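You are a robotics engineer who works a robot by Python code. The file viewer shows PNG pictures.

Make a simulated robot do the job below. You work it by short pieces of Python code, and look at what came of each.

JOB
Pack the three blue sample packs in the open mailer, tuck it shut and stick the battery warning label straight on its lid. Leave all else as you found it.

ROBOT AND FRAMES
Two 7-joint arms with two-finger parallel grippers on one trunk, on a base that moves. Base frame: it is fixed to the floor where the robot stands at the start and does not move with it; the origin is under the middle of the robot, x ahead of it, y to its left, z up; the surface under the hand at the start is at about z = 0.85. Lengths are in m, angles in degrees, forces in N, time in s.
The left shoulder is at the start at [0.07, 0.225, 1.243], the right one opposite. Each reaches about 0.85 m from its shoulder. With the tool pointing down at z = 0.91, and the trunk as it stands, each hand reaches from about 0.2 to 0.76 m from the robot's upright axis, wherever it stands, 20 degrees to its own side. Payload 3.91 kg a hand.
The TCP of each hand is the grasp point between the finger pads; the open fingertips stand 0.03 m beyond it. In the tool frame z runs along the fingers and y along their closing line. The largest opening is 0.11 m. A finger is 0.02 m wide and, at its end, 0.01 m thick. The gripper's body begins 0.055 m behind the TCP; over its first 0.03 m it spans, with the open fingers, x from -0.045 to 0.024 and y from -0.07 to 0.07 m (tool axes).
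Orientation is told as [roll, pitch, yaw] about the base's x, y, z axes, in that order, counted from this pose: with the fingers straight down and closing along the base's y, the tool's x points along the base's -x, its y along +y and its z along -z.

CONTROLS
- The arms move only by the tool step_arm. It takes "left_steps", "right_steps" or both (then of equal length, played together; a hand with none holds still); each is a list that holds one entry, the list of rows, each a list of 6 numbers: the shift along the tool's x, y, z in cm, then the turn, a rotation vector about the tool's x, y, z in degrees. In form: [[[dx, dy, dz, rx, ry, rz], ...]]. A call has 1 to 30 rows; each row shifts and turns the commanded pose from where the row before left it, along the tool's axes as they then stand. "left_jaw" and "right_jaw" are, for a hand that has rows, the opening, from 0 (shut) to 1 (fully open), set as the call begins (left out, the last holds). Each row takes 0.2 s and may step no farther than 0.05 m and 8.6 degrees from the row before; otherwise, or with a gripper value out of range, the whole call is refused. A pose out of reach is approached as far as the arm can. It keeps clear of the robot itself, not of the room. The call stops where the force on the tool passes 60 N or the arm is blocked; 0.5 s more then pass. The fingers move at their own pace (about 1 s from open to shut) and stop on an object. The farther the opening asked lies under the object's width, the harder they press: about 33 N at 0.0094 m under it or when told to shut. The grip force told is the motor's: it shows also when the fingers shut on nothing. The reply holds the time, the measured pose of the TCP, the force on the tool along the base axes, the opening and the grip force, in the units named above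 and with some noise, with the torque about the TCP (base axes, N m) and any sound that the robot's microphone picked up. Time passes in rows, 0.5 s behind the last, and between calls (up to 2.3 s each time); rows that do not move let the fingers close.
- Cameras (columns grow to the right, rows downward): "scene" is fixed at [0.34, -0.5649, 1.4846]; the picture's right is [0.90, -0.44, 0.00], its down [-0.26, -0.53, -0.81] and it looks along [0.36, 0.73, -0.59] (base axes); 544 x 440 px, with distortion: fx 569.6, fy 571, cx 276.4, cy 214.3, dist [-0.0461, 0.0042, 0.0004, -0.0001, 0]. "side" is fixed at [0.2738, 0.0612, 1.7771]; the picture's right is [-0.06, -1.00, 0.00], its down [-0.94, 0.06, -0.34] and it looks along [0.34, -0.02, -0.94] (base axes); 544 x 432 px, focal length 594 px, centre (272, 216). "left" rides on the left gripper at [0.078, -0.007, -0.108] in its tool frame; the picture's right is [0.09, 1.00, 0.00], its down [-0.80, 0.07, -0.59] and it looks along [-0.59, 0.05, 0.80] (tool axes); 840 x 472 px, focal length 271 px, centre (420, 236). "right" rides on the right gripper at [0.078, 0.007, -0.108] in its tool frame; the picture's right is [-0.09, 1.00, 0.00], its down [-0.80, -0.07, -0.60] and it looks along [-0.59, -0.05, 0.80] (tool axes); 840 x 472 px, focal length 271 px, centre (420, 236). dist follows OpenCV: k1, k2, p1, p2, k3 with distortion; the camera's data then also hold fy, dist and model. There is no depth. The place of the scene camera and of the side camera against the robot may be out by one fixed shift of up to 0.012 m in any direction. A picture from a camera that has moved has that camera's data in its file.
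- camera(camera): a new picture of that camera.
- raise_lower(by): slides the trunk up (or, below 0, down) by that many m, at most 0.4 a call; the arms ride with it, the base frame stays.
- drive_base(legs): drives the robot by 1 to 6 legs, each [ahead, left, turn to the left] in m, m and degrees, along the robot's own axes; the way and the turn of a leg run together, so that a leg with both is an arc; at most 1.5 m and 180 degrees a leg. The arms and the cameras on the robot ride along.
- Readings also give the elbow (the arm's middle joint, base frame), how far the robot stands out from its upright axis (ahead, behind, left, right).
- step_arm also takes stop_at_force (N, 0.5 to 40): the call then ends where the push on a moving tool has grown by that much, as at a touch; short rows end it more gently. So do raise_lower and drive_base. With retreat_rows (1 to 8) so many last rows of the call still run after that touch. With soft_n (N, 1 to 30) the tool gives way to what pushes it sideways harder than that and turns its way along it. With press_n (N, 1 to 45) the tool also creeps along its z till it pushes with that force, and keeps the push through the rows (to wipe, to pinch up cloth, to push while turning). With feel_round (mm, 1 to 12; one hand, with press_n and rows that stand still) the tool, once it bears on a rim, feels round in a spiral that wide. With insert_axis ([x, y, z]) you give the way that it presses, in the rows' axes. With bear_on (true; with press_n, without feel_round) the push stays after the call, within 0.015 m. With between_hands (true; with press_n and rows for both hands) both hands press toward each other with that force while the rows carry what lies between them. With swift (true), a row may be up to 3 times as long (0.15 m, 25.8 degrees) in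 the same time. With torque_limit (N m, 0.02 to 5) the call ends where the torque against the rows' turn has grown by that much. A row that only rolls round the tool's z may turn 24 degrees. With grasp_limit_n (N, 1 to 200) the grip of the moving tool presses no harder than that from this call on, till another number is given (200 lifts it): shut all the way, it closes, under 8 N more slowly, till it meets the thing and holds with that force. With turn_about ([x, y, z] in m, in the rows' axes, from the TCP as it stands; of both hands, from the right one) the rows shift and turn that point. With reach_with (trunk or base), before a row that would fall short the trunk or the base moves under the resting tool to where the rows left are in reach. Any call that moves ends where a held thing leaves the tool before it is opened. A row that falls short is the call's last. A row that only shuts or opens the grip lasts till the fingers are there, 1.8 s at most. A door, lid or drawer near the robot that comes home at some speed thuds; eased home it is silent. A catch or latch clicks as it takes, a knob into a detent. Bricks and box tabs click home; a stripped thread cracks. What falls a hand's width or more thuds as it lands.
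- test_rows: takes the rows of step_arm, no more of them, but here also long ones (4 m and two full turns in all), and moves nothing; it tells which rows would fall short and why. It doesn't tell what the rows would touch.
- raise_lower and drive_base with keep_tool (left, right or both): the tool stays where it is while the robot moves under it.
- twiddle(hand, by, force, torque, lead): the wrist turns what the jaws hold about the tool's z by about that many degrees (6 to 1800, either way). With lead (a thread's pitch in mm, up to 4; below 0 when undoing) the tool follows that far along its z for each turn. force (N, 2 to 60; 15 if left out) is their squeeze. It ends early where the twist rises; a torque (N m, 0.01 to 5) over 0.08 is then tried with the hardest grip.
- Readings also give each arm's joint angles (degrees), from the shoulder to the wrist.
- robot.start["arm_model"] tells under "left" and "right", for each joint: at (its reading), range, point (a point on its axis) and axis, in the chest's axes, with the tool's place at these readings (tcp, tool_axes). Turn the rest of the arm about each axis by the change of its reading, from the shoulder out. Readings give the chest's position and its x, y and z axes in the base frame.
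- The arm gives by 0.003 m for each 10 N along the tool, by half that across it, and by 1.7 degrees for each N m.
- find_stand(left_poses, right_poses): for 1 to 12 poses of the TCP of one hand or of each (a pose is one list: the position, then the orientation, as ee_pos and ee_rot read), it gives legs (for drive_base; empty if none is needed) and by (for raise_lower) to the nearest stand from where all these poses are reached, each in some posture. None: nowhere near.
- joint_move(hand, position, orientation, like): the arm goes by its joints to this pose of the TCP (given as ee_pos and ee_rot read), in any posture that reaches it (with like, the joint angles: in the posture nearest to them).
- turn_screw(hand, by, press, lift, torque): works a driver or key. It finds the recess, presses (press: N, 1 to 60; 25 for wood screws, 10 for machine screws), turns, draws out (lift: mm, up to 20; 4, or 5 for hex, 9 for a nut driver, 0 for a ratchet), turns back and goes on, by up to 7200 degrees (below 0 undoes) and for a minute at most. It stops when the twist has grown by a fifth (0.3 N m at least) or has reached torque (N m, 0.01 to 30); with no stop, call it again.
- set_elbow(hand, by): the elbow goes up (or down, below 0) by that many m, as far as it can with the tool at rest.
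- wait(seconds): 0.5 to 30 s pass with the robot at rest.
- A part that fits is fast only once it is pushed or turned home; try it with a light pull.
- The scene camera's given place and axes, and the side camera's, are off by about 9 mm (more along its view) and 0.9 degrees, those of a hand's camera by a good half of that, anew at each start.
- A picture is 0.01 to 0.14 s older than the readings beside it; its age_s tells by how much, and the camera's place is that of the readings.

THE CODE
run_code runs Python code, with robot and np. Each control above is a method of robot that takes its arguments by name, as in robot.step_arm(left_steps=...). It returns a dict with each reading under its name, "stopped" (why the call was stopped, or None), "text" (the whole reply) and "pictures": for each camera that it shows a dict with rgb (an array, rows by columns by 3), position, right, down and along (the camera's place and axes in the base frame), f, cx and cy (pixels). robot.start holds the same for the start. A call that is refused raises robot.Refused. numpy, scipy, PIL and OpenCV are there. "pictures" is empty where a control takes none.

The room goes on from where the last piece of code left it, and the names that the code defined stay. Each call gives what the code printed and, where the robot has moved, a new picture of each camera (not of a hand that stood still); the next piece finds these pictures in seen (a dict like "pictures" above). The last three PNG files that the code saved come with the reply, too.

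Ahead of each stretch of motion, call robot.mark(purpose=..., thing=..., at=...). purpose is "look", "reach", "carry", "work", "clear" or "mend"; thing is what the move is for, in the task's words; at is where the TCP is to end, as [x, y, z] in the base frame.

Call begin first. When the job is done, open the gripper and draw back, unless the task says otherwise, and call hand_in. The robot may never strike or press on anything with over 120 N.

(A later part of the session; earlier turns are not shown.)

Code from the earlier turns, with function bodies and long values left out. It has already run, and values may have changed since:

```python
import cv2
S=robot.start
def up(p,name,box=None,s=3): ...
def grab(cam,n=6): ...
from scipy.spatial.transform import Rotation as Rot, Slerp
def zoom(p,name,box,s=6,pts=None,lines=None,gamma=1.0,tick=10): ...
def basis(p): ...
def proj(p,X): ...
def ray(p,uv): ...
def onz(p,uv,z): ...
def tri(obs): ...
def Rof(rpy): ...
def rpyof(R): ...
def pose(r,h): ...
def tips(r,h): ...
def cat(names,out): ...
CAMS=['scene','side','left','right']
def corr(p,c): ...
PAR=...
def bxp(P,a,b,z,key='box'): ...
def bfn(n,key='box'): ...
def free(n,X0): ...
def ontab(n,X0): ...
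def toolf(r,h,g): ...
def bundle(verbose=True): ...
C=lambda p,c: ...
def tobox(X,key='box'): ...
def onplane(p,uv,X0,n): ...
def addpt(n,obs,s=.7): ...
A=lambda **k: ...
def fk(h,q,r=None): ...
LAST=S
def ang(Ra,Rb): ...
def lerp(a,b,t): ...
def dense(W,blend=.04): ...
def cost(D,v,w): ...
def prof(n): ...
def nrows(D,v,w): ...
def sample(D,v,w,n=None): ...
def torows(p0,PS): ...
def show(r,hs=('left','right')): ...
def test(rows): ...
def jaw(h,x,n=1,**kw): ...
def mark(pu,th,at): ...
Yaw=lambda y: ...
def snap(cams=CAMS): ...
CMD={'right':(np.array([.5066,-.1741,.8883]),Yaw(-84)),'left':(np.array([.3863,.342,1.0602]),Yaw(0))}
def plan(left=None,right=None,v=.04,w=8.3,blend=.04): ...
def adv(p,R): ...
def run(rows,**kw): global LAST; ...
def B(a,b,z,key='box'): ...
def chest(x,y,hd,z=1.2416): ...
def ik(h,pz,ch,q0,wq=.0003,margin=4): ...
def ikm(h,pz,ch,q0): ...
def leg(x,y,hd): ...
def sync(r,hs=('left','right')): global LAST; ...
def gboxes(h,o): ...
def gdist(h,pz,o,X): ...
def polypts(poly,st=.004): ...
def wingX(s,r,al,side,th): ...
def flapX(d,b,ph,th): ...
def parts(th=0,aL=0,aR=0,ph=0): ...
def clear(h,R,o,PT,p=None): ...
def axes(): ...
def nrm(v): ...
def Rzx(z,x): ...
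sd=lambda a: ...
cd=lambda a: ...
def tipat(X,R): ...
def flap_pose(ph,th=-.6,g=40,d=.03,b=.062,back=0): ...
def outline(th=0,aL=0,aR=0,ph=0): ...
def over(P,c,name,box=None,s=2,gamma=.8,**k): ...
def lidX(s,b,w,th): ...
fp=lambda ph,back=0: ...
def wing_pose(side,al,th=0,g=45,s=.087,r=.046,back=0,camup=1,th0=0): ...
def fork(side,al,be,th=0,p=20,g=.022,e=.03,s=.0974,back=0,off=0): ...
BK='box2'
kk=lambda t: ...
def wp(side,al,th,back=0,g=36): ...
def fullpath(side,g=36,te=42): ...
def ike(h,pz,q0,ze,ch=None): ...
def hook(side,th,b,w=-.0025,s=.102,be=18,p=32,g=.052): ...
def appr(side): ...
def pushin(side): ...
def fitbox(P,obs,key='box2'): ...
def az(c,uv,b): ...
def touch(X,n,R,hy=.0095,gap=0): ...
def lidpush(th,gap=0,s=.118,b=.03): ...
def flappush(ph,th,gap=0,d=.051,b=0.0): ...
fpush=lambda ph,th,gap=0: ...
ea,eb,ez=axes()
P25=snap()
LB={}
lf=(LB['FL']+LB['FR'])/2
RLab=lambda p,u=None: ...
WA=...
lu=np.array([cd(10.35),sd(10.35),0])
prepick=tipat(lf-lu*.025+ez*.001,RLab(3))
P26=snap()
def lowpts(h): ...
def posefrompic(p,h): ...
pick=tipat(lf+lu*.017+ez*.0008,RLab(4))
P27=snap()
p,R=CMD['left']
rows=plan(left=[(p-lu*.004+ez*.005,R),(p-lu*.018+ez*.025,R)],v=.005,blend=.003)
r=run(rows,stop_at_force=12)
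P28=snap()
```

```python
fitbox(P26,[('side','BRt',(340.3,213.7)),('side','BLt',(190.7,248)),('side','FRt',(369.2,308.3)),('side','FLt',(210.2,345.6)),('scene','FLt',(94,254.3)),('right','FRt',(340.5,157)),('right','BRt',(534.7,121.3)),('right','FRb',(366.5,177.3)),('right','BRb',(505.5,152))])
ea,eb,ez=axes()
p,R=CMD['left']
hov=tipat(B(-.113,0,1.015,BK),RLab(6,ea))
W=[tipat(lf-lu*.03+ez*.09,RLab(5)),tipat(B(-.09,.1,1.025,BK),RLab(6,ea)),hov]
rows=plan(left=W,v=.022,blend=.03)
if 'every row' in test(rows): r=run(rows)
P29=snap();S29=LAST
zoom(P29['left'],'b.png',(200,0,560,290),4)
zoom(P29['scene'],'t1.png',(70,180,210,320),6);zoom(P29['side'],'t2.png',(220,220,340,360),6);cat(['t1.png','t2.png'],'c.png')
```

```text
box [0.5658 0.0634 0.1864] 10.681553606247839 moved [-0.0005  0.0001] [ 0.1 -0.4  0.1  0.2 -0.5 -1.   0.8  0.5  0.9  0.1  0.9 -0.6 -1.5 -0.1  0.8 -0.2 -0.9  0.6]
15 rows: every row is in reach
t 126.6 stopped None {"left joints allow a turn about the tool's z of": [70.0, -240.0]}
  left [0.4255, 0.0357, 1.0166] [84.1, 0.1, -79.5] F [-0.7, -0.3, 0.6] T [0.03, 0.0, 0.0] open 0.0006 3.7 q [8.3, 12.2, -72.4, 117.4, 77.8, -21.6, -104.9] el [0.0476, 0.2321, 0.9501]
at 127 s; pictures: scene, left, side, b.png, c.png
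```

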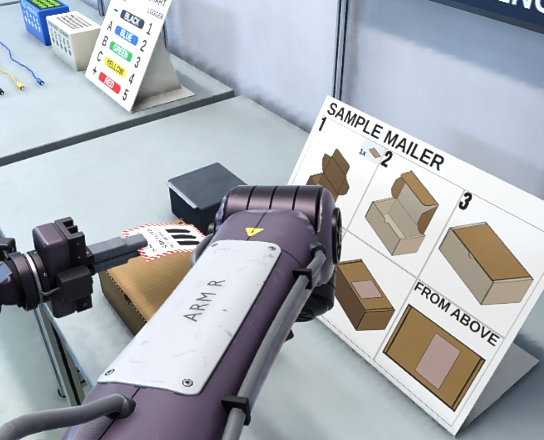

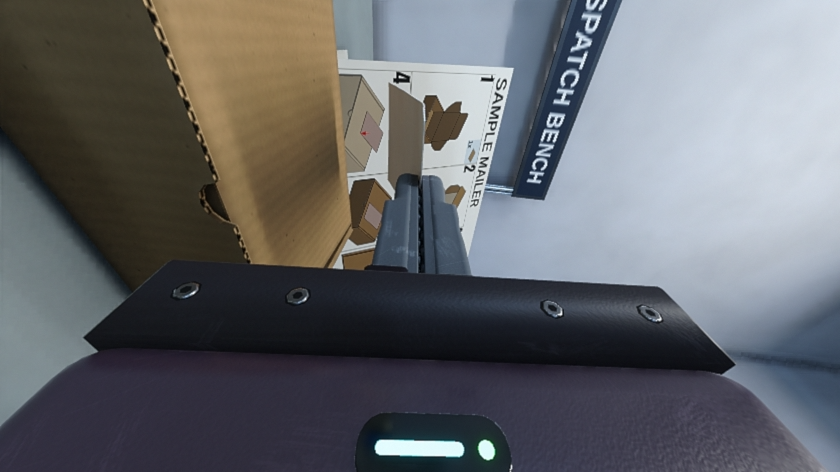

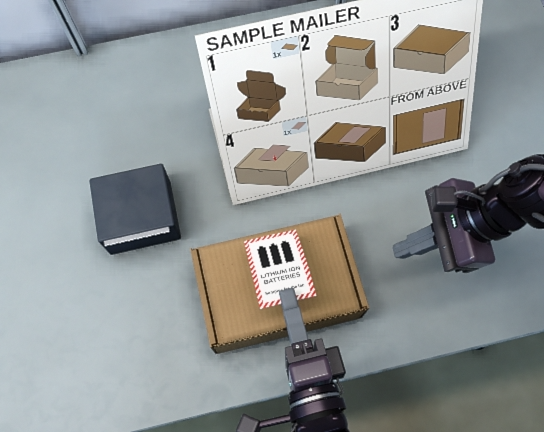

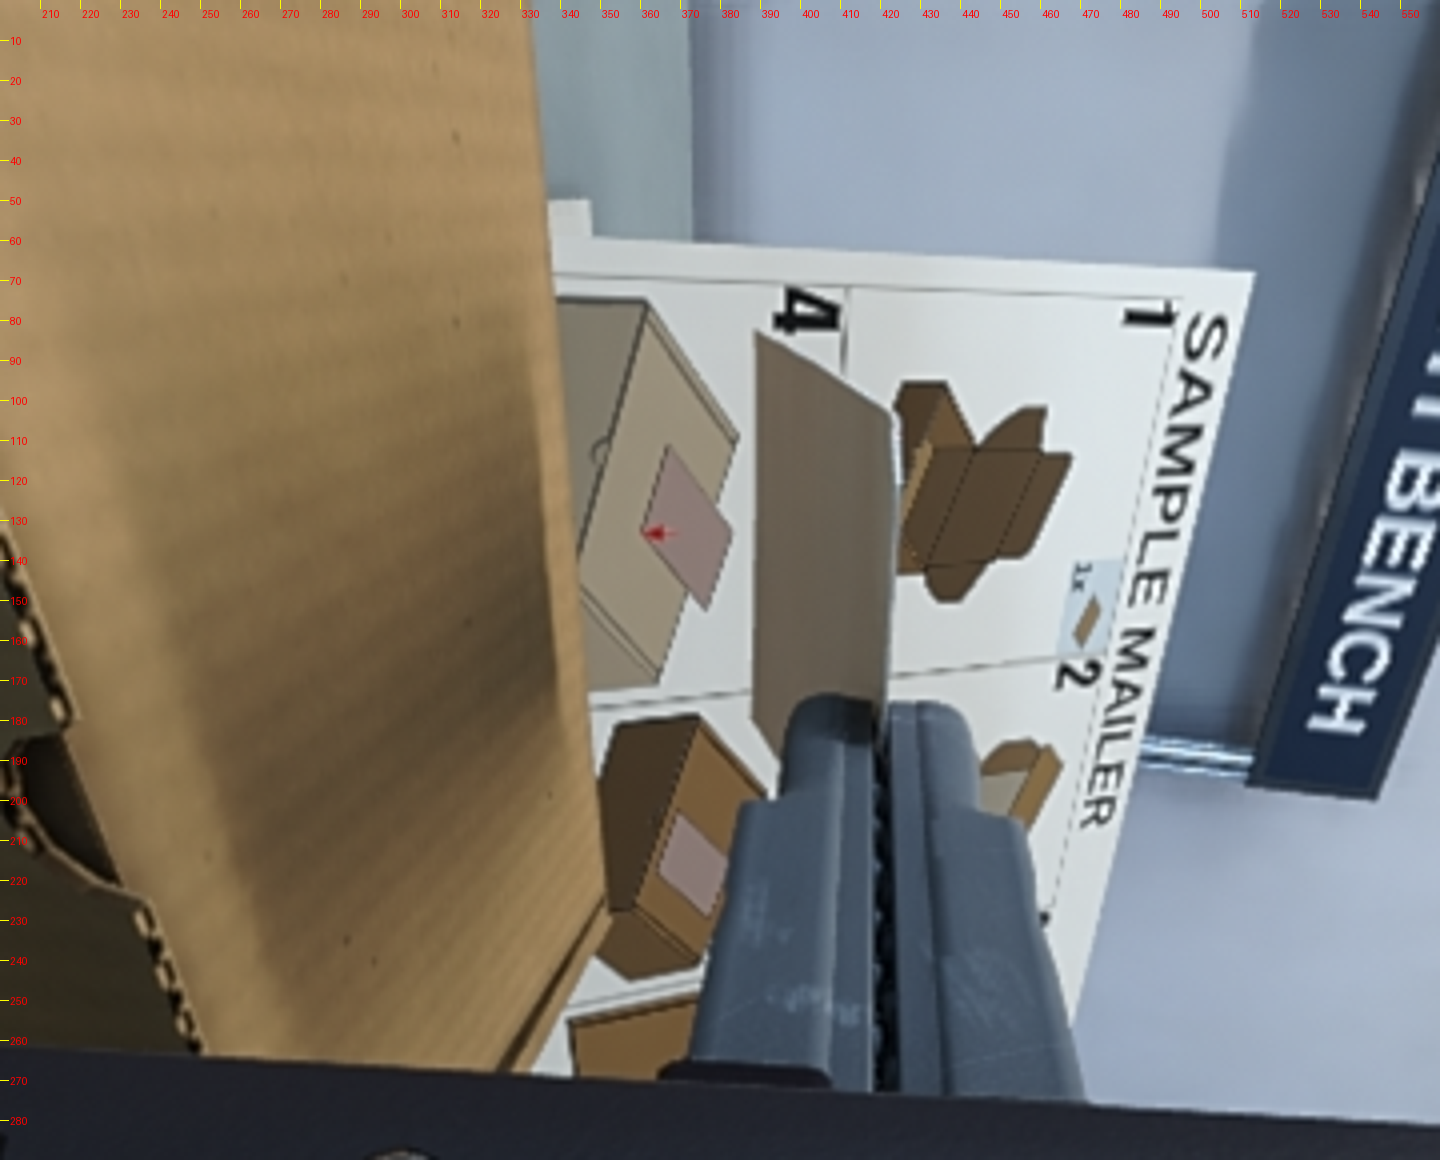

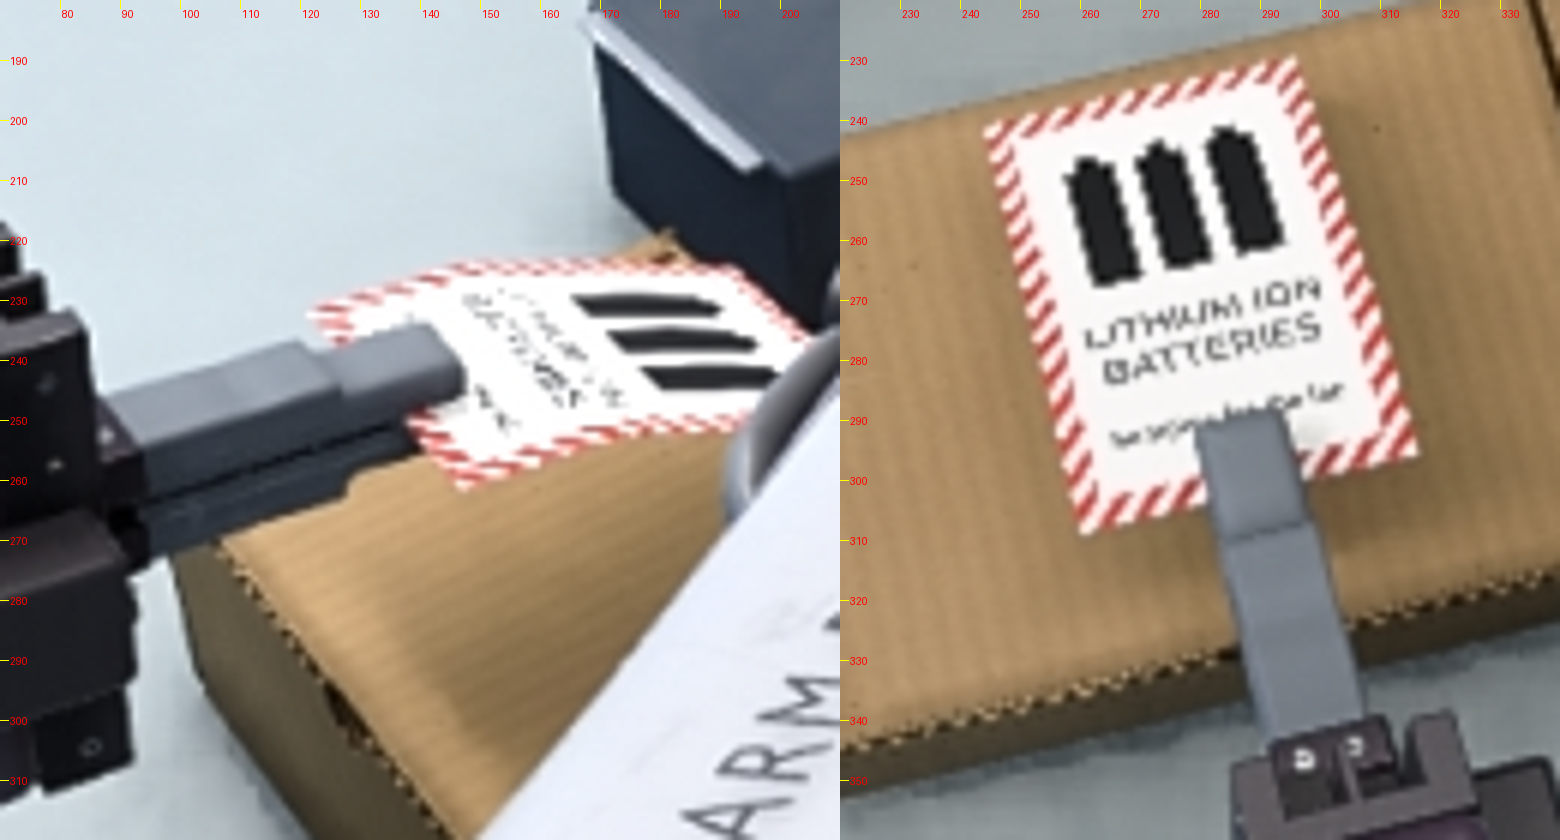

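```python
Q={c:C(P29[c],c) for c in CAMS};pL=posefrompic(P29['left'],'left');print(pL[0],CMD['left'][0],rpyof(pL[1]),rpyof(CMD['left'][1]))
LH={}
for k,o in dict(FL=[('side',(260.2,309.3)),('scene',(121,232)),('left',(425.5,121))],FR=[('side',(316.5,295.5)),('scene',(146.5,262))],BL=[('side',(243.7,240.7)),('scene',(192.5,224.5)),('left',(388.7,82.3))],BR=[('side',(295.5,229)),('left',(388,179.5))]).items():
    X,e=tri([(Q[c],uv) for c,uv in o]);LH[k]=X;print(k,tobox(X,BK)[:2],X[2],'tool',(X-pL[0])@pL[1],np.abs(e).max())
for a,b in(('FR','FL'),('BR','BL'),('FL','BL'),('FR','BR')):
    d=tobox(LH[b],BK)-tobox(LH[a],BK);print(a,b,np.degrees(np.arctan2(d[1],d[0])))
H=cv2.getPerspectiveTransform(np.float32([(1300,231),(1618,258),(1513,423),(1240,378)]),np.float32([(0,.1166),(0,-.1166),(-.149,-.1166),(-.149,.1166)]))
L_=cv2.perspectiveTransform(np.float32([[(1415,261),(1518,272),(1450,394),(1357,380)]]),H)[0];print(L_,L_.mean(0))
H=cv2.getPerspectiveTransform(np.float32([(1265,302),(1572,349),(1460,494),(1203,438)]),np.float32([(0,.1166),(0,-.1166),(-.149,-.1166),(-.149,.1166)]))
L_=cv2.perspectiveTransform(np.float32([[(1379,340),(1476,356),(1401,465),(1314,446)]]),H)[0];print(L_,L_.mean(0))
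```

```text
[0.4235 0.0349 1.0189] [0.4254 0.0369 1.0181] [ 84.0401   0.0256 -79.468 ] [ 84.       0.     -79.3184]
FL [-0.1303  0.0375] 1.0166527324200276 tool [ 0.0392 -0.0007  0.0148] 1.2
FR [-0.1303 -0.0382] 1.0151714198070165 tool [-0.0365 -0.0021  0.0151] 0.1
BL [-0.0225  0.0369] 0.9810482923921107 tool [ 0.0388 -0.0249  0.1257] 1.3
BR [-0.0233 -0.0388] 0.9814797670124709 tool [-0.0368 -0.0245  0.1251] 0.7
FR FL 89.96678323808798
BR BL 89.39088098239147
FL BL -0.3260974164928277
FR BR -0.3259799074293277
[[-0.017   0.0167]
 [-0.018  -0.059 ]
 [-0.1315 -0.0604]
 [-0.132   0.0159]] [-0.0746 -0.0217]
[[-0.0178  0.0146]
 [-0.018  -0.0594]
 [-0.1323 -0.0592]
 [-0.1316  0.0173]] [-0.0749 -0.0217]
at 127 s; pictures: none, as the robot has not moved
```

```python
BL_=-.0217
ua=np.array([cd(10.85),sd(10.85),0])
put=lambda z,a=-.1115,p=4,b=BL_+.0003:tipat(B(a,b,z,BK),RLab(p,ua))
Rv=Yaw(np.degrees(PAR[BK][2])-180)
dab=lambda a,z,b=BL_:tipat(B(a,b,z,BK),Rv)
q=np.array(LAST['right_joint angles'])
for pz in[dab(-.045,1.,-.13),dab(-.037,.97),dab(-.037,.93),dab(-.113,.93)]:
    q,e,m=ikm('right',pz,LAST,q);print(q.round(0),round(e,4),round(m))
mark('carry','battery warning label',put(.953)[0])
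rows=plan(left=[put(.985),put(.974)],right=[dab(-.045,.995,-.135)],v=.02,blend=.005)
test(plan(left=[put(.985),put(.974),put(.953)],right=[dab(-.045,.995,-.135),dab(-.037,.98),dab(-.037,.934)],v=.02,blend=.005))
if 'every row' in test(rows): r=run(rows,right_jaw=.235)
P30=snap();S30=LAST
tgt=lambda:np.array([B(a,b,.9345,BK) for a,b in[(-.0177,BL_+.038),(-.0177,BL_-.038),(-.1317,BL_-.038),(-.1317,BL_+.038),(-.0177,BL_+.038)]])
zoom(P30['left'],'b.png',(200,0,560,290),4,lines=[proj(C(P30['left'],'left'),tgt())])
zoom(P30['side'],'c.png',(230,220,350,360),8,lines=[proj(C(P30['side'],'side'),tgt())])
pL=posefrompic(P30['left'],'left');print(tobox(pL[0]+.03*pL[1][:,2],BK))
```

```text
[ 117.   18. -124.   82.  -69.   29.  -29.] 0.0 15
[ 110.    0. -122.   67.  -68.   31.  -23.] 0.0 16
[ 106.   -0. -124.   66.  -65.   28.  -22.] 0.0 19
[ 109.    8. -119.   88.  -65.   19.  -10.] 0.0 19
21 rows: every row is in reach
13 rows: every row is in reach
t 129.8 stopped None {"left joints allow a turn about the tool's z of": [70.0, -150.0], "right joints allow a turn about the tool's z of": [200.0, -150.0]}
  left [0.4312, 0.0158, 0.9745] [85.9, -0.1, -79.1] F [0.9, -0.9, 0.2] T [-0.04, 0.05, 0.02] open 0.0006 3.8 q [-1.2, 6.7, -65.4, 108.4, 67.1, -10.0, -100.0] el [0.0071, 0.1986, 0.9441]
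  right [0.5466, -0.0788, 1.0237] [0.2, 0.1, -169.7] F [-0.8, -0.1, -0.6] T [0.02, -0.02, -0.03] open 0.0263 0.2 q [114.3, 21.2, -119.4, 82.6, -72.9, 24.7, -30.3] el [0.3703, -0.3047, 1.3537]
[-0.1118 -0.0213  0.1224]
at 130 s; pictures: scene, right, left, side, b.png, c.png
```

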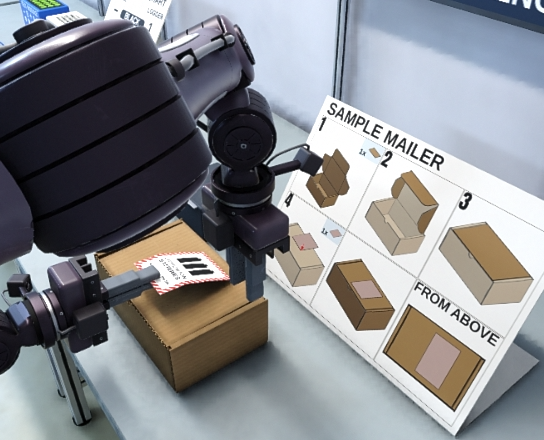

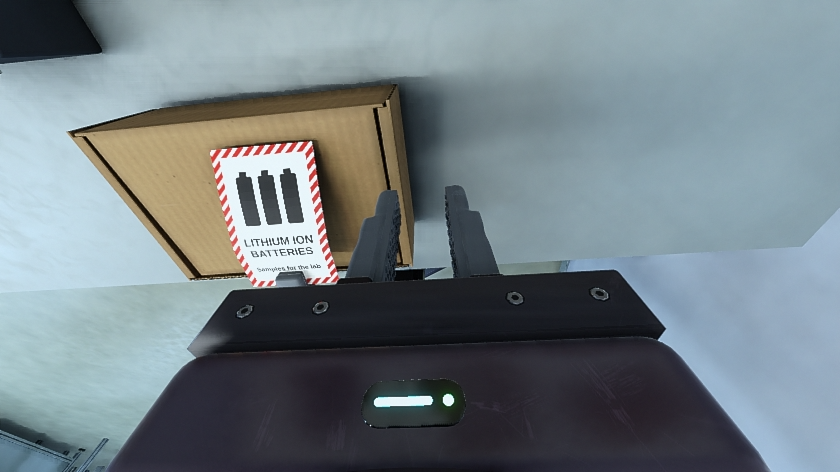

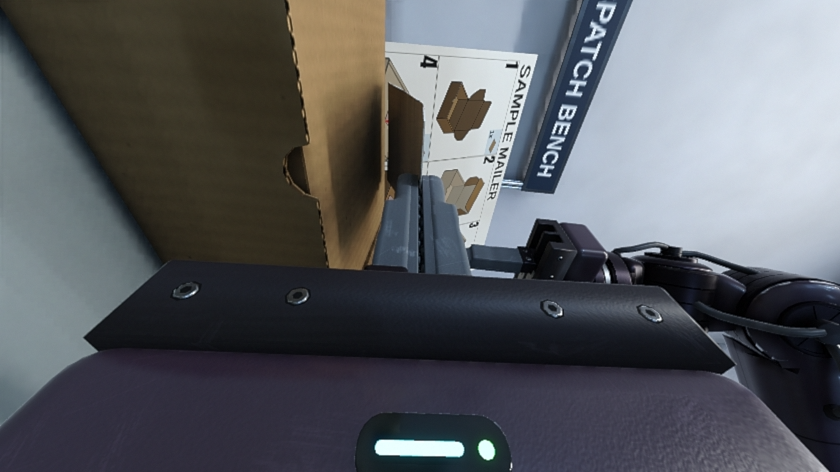

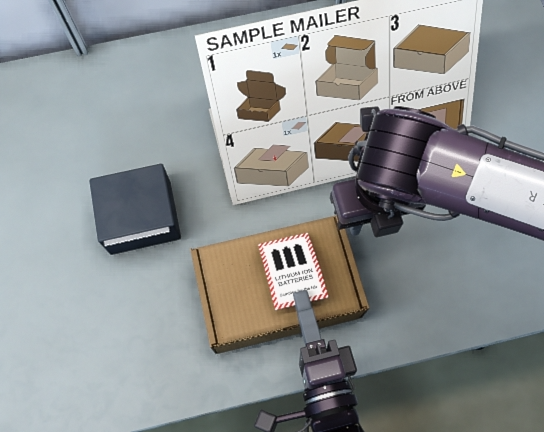

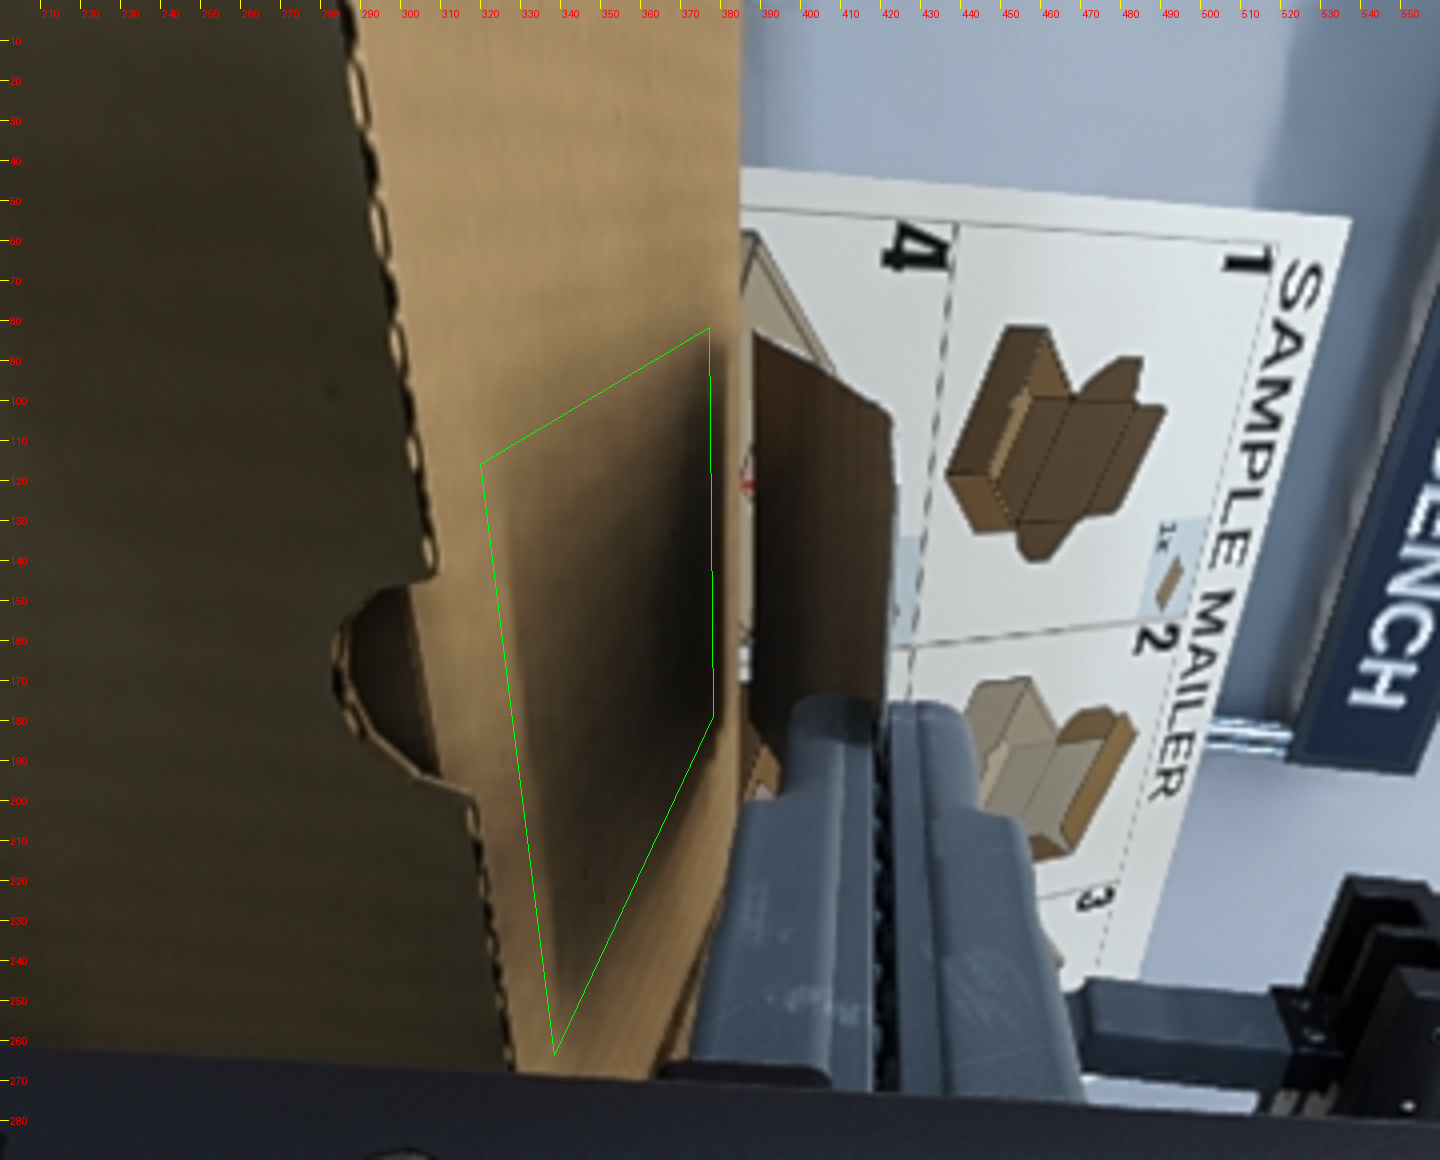

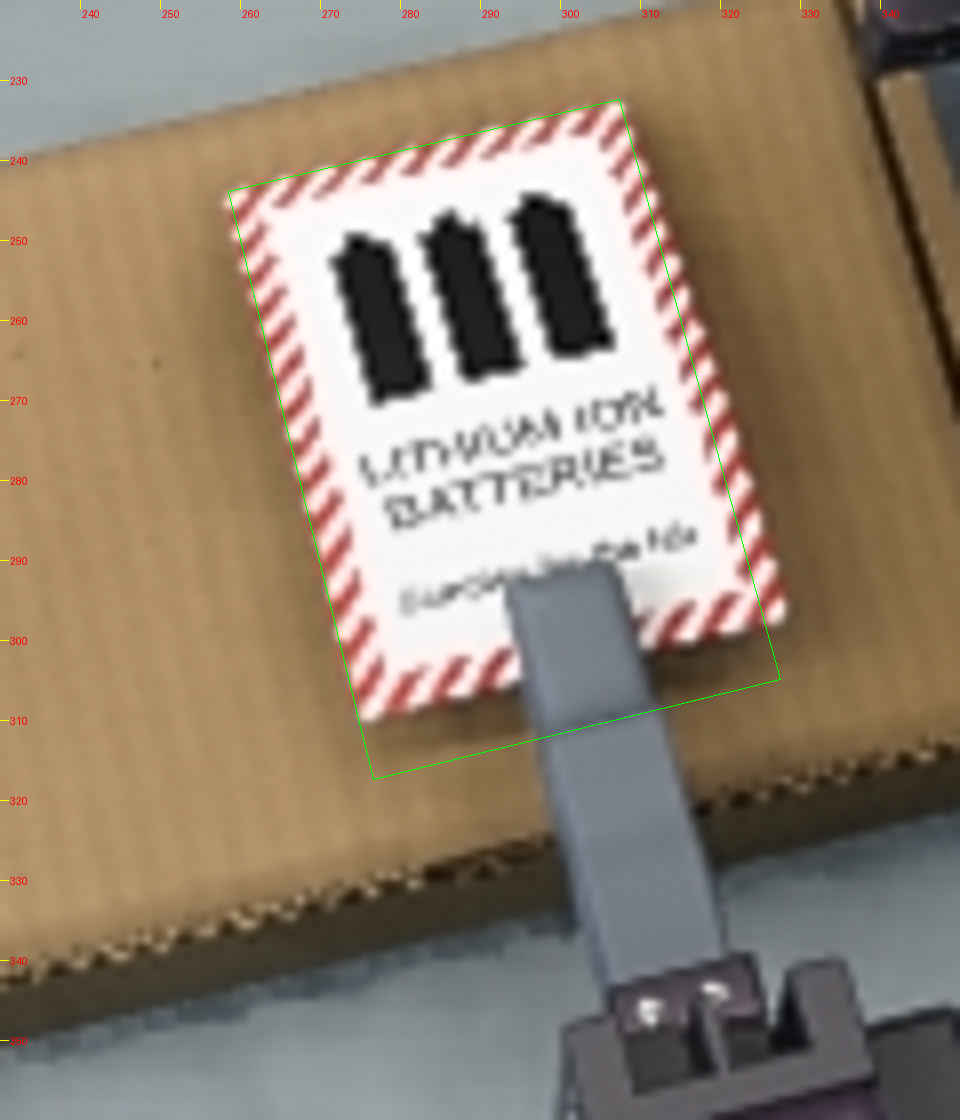

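```python
rows=plan(left=[put(.965),put(.953,a=-.1125)],right=[dab(-.036,.99),dab(-.036,.953)],v=.025,blend=.02)
r=run(rows)
mark('work','battery warning label',dab(-.036,.934)[0])
r=run({'right':[[0,0,d,0,0,0] for d in(.5,.5,.4,.25,.15,.15,.15,.15,.1,.1)]},stop_at_force=6)
print(r['text'][:200]);show(r,['left'])
P31=snap();S31=LAST
zoom(P31['left'],'b.png',(250,40,520,290),5,lines=[proj(C(P31['left'],'left'),tgt())])
zoom(P31['right'],'c.png',(200,80,640,300),4,lines=[proj(C(P31['right'],'right'),tgt())])
```

```text
t 132.4 stopped None {"left joints allow a turn about the tool's z of": [80.0, -150.0], "right joints allow a turn about the tool's z of": [200.0, -170.0]}
  left [0.4308, 0.014, 0.955] [85.9, -0.2, -79.1] F [-0.6, 0.2, 0.7] T [-0.02, 0.0, 0.0] open 0.0006 3.7 q [-1.8, 6.9, -65.4, 105.0, 66.5, -8.2, -96.7] el [0.0048, 0.1954, 0.9419]
  right [0.5357, 0.0349, 0.9822] [0.2, 0.1, -169.7] F [-0.2, 0.3, -0.1] T [-0.01, 0.0, 0.01] open 0.0263 0.1 q [106.8, 2.1, -118.9, 67.4, -69.9, 25.9, -24.1] el [0.3726, -0.2036, 1.3229]
resync right 0.00822552341433859
t 134.4 stopped stopped in row 7 (right hand): the force on the tool changed by as much as was asked; the commanded pose now lies on the row's line, as far along as the tool got {"right joints allow a turn about the tool's z of": [200.0, -170.0], 'stopped in row 7 (right hand)': "the force on the tool changed by as much as was asked; the commanded pose now lies on the row's line, as far along as the tool got"}
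  right [0.5361, 0.0344, 0.9665] [0.2, 0.0, -169.7] F [0.5, -0.3, 0.3] T [0.01, -0.03, 0.0] open 0.0263 0.0 q [105.0, 2.0, -119.4, 67.0, -68.7, 24.6, -23.9] el [0.3746, -0.2022, 1.3112]
t: 134.4
left_ee_pos: [0.4312, 0.0141, 0.9549]
left_ee_rot: [85.9, -0.1, -79.1]
left_contact_force: [1.0, -0.4, -0.1]
left_ft_torque: [0.01, -0.01, 0.03]
left_opening: 0.0006
left_finger_force: 3.5
le
t 134.4 stopped stopped in row 7 (right hand): the force on the tool changed by as much as was asked; the commanded pose now lies on the row's line, as far along as the tool got {"right joints allow a turn about the tool's z of": [200.0, -170.0], 'stopped in row 7 (right hand)': "the force on the tool changed by as much as was asked; the commanded pose now lies on the row's line, as far along as the tool got"}
  left [0.4312, 0.0141, 0.9549] [85.9, -0.1, -79.1] F [1.0, -0.4, -0.1] T [0.01, -0.01, 0.03] open 0.0006 3.5 q [-1.8, 6.9, -65.3, 105.0, 66.5, -8.2, -96.7] el [0.0048, 0.1954, 0.9419]
at 134 s; pictures: scene, right, left, side, b.png, c.png
```

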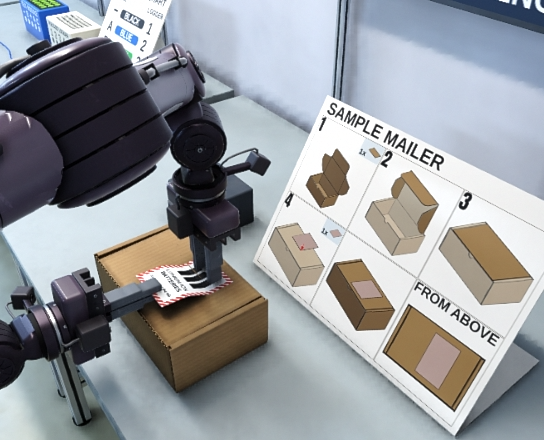

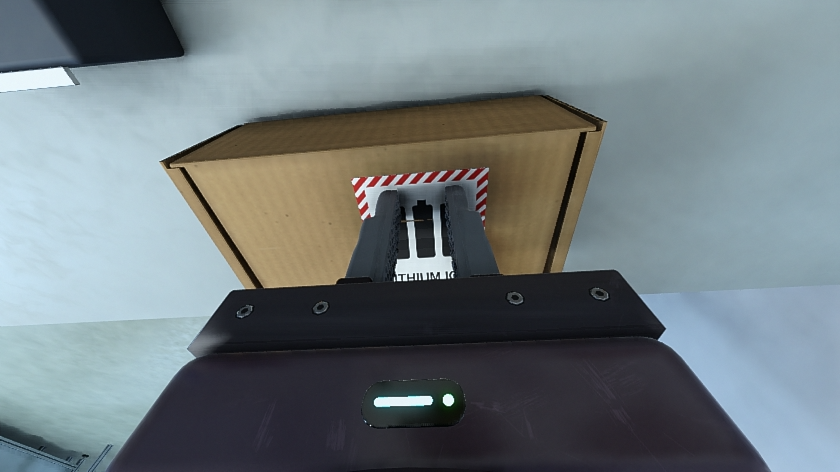

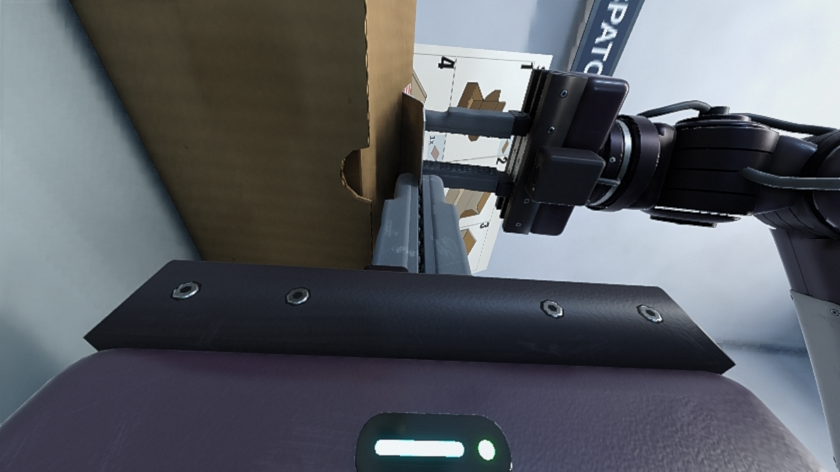

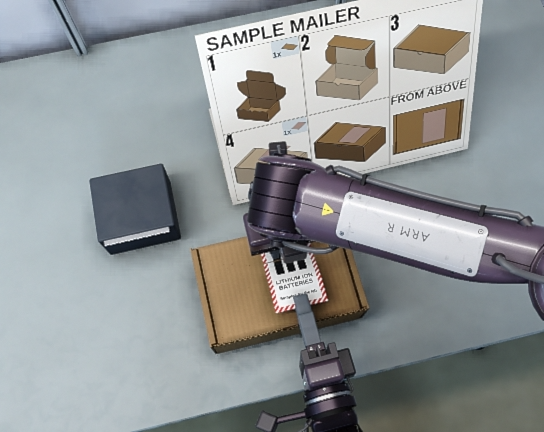

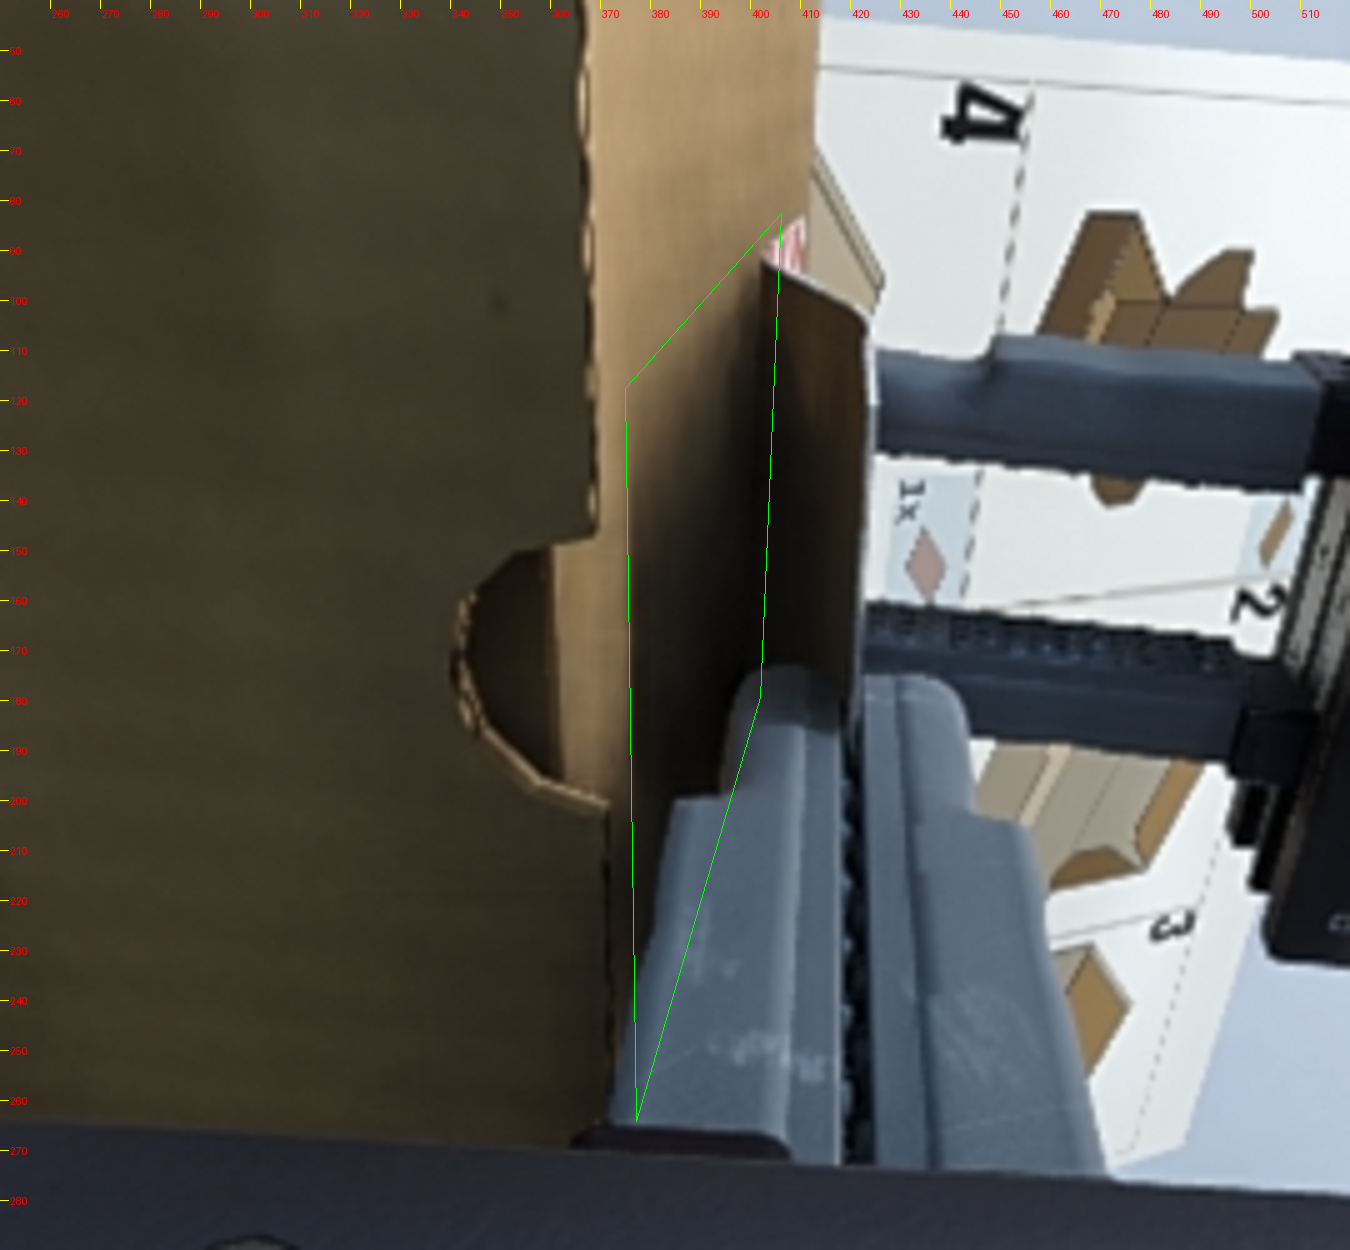

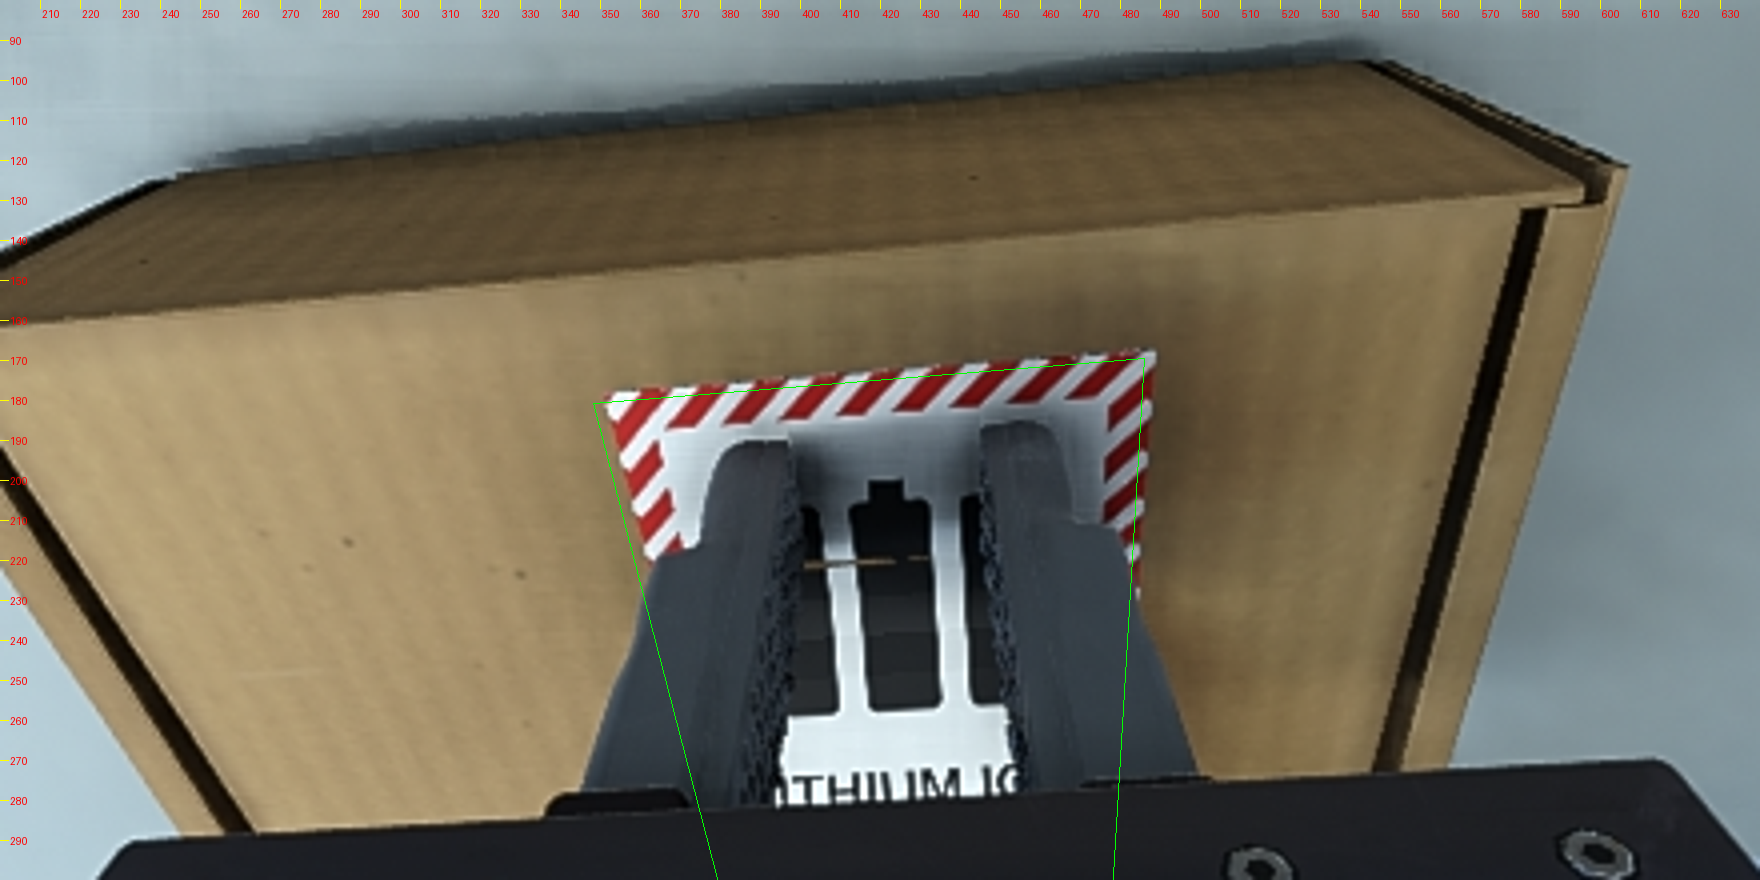

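```python
q=C(P31['left'],'left')
print([np.r_[tobox(X,BK)[0],X[2]].round(4).tolist() for X in [onplane(q,uv,B(0,BL_+.0368,0,BK),eb) for uv in[(410.5,83),(402,92),(420,101.5),(423.5,106),(425.5,121)]]])
r=run({'right':[[0]*6]*3},press_n=6,bear_on=True)
CMD['right']=pose(r,'right')
p,R=CMD['left']
outL=(p-ea*.04+ez*.004,R)
mark('clear','battery warning label',outL[0])
r=run({'left':torows(CMD['left'],[(p+ez*.001+ea*.0005,R)]*4)},left_jaw=.065)
rows=plan(left=[outL],v=.008)
if 'every row' in test(rows): r=run(rows)
show(r,['right'])
P32=snap();S32=LAST
zoom(P32['left'],'b.png',(250,20,520,270),5)
zoom(P32['scene'],'c.png',(80,210,280,370),6)
```

```text
[[-0.0069, 0.9366], [-0.0542, 0.9358], [-0.0806, 0.9487], [-0.0921, 0.9513], [-0.1236, 0.9538]]
t 135.2 stopped None {'left_mean force': [1.95, 0.08, -0.99], 'right_mean force': [-0.72, -0.48, 5.35], 'right_still pressing with': 6, "right joints allow a turn about the tool's z of": [200.0, -170.0]}
  right [0.5344, 0.0357, 0.9652] [0.1, 0.2, -169.7] F [-1.0, -0.8, 5.6] T [0.04, -0.03, 0.0] open 0.0258 0.1 q [104.9, 1.9, -119.5, 66.7, -68.6, 24.5, -23.9] el [0.3746, -0.2022, 1.3112]
t 136.1 stopped None {'left_mean force': [0.29, -1.19, -0.13], 'right_mean force': [-1.02, 0.16, 5.58], 'right_still pressing with': 6, "left joints allow a turn about the tool's z of": [80.0, -150.0]}
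  left [0.4307, 0.0145, 0.9545] [86.0, -0.1, -79.2] F [0.5, -2.0, -0.2] T [-0.02, 0.01, -0.04] open 0.0069 0.1 q [-1.7, 6.9, -65.2, 105.1, 66.4, -8.5, -96.8] el [0.0048, 0.1954, 0.9419]
7 rows: every row is in reach
t 138.0 stopped None {'right_still pressing with': 6, "left joints allow a turn about the tool's z of": [70.0, -190.0]}
  left [0.392, 0.0064, 0.9581] [86.0, -0.1, -79.2] F [0.0, 0.0, 0.3] T [-0.03, 0.01, -0.02] open 0.0069 0.0 q [-6.0, 8.2, -69.1, 109.2, 69.9, -4.7, -99.7] el [-0.0201, 0.1957, 0.9452]
t 138.0 stopped None {'right_still pressing with': 6, "left joints allow a turn about the tool's z of": [70.0, -190.0]}
  right [0.5344, 0.0357, 0.9652] [0.1, 0.2, -169.7] F [-0.1, -1.6, 5.3] T [0.03, -0.07, -0.03] open 0.0258 0.1 q [104.8, 1.8, -119.5, 66.5, -68.6, 24.6, -24.0] el [0.3784, -0.2006, 1.3123]
at 138 s; pictures: scene, left, side, b.png, c.png
```

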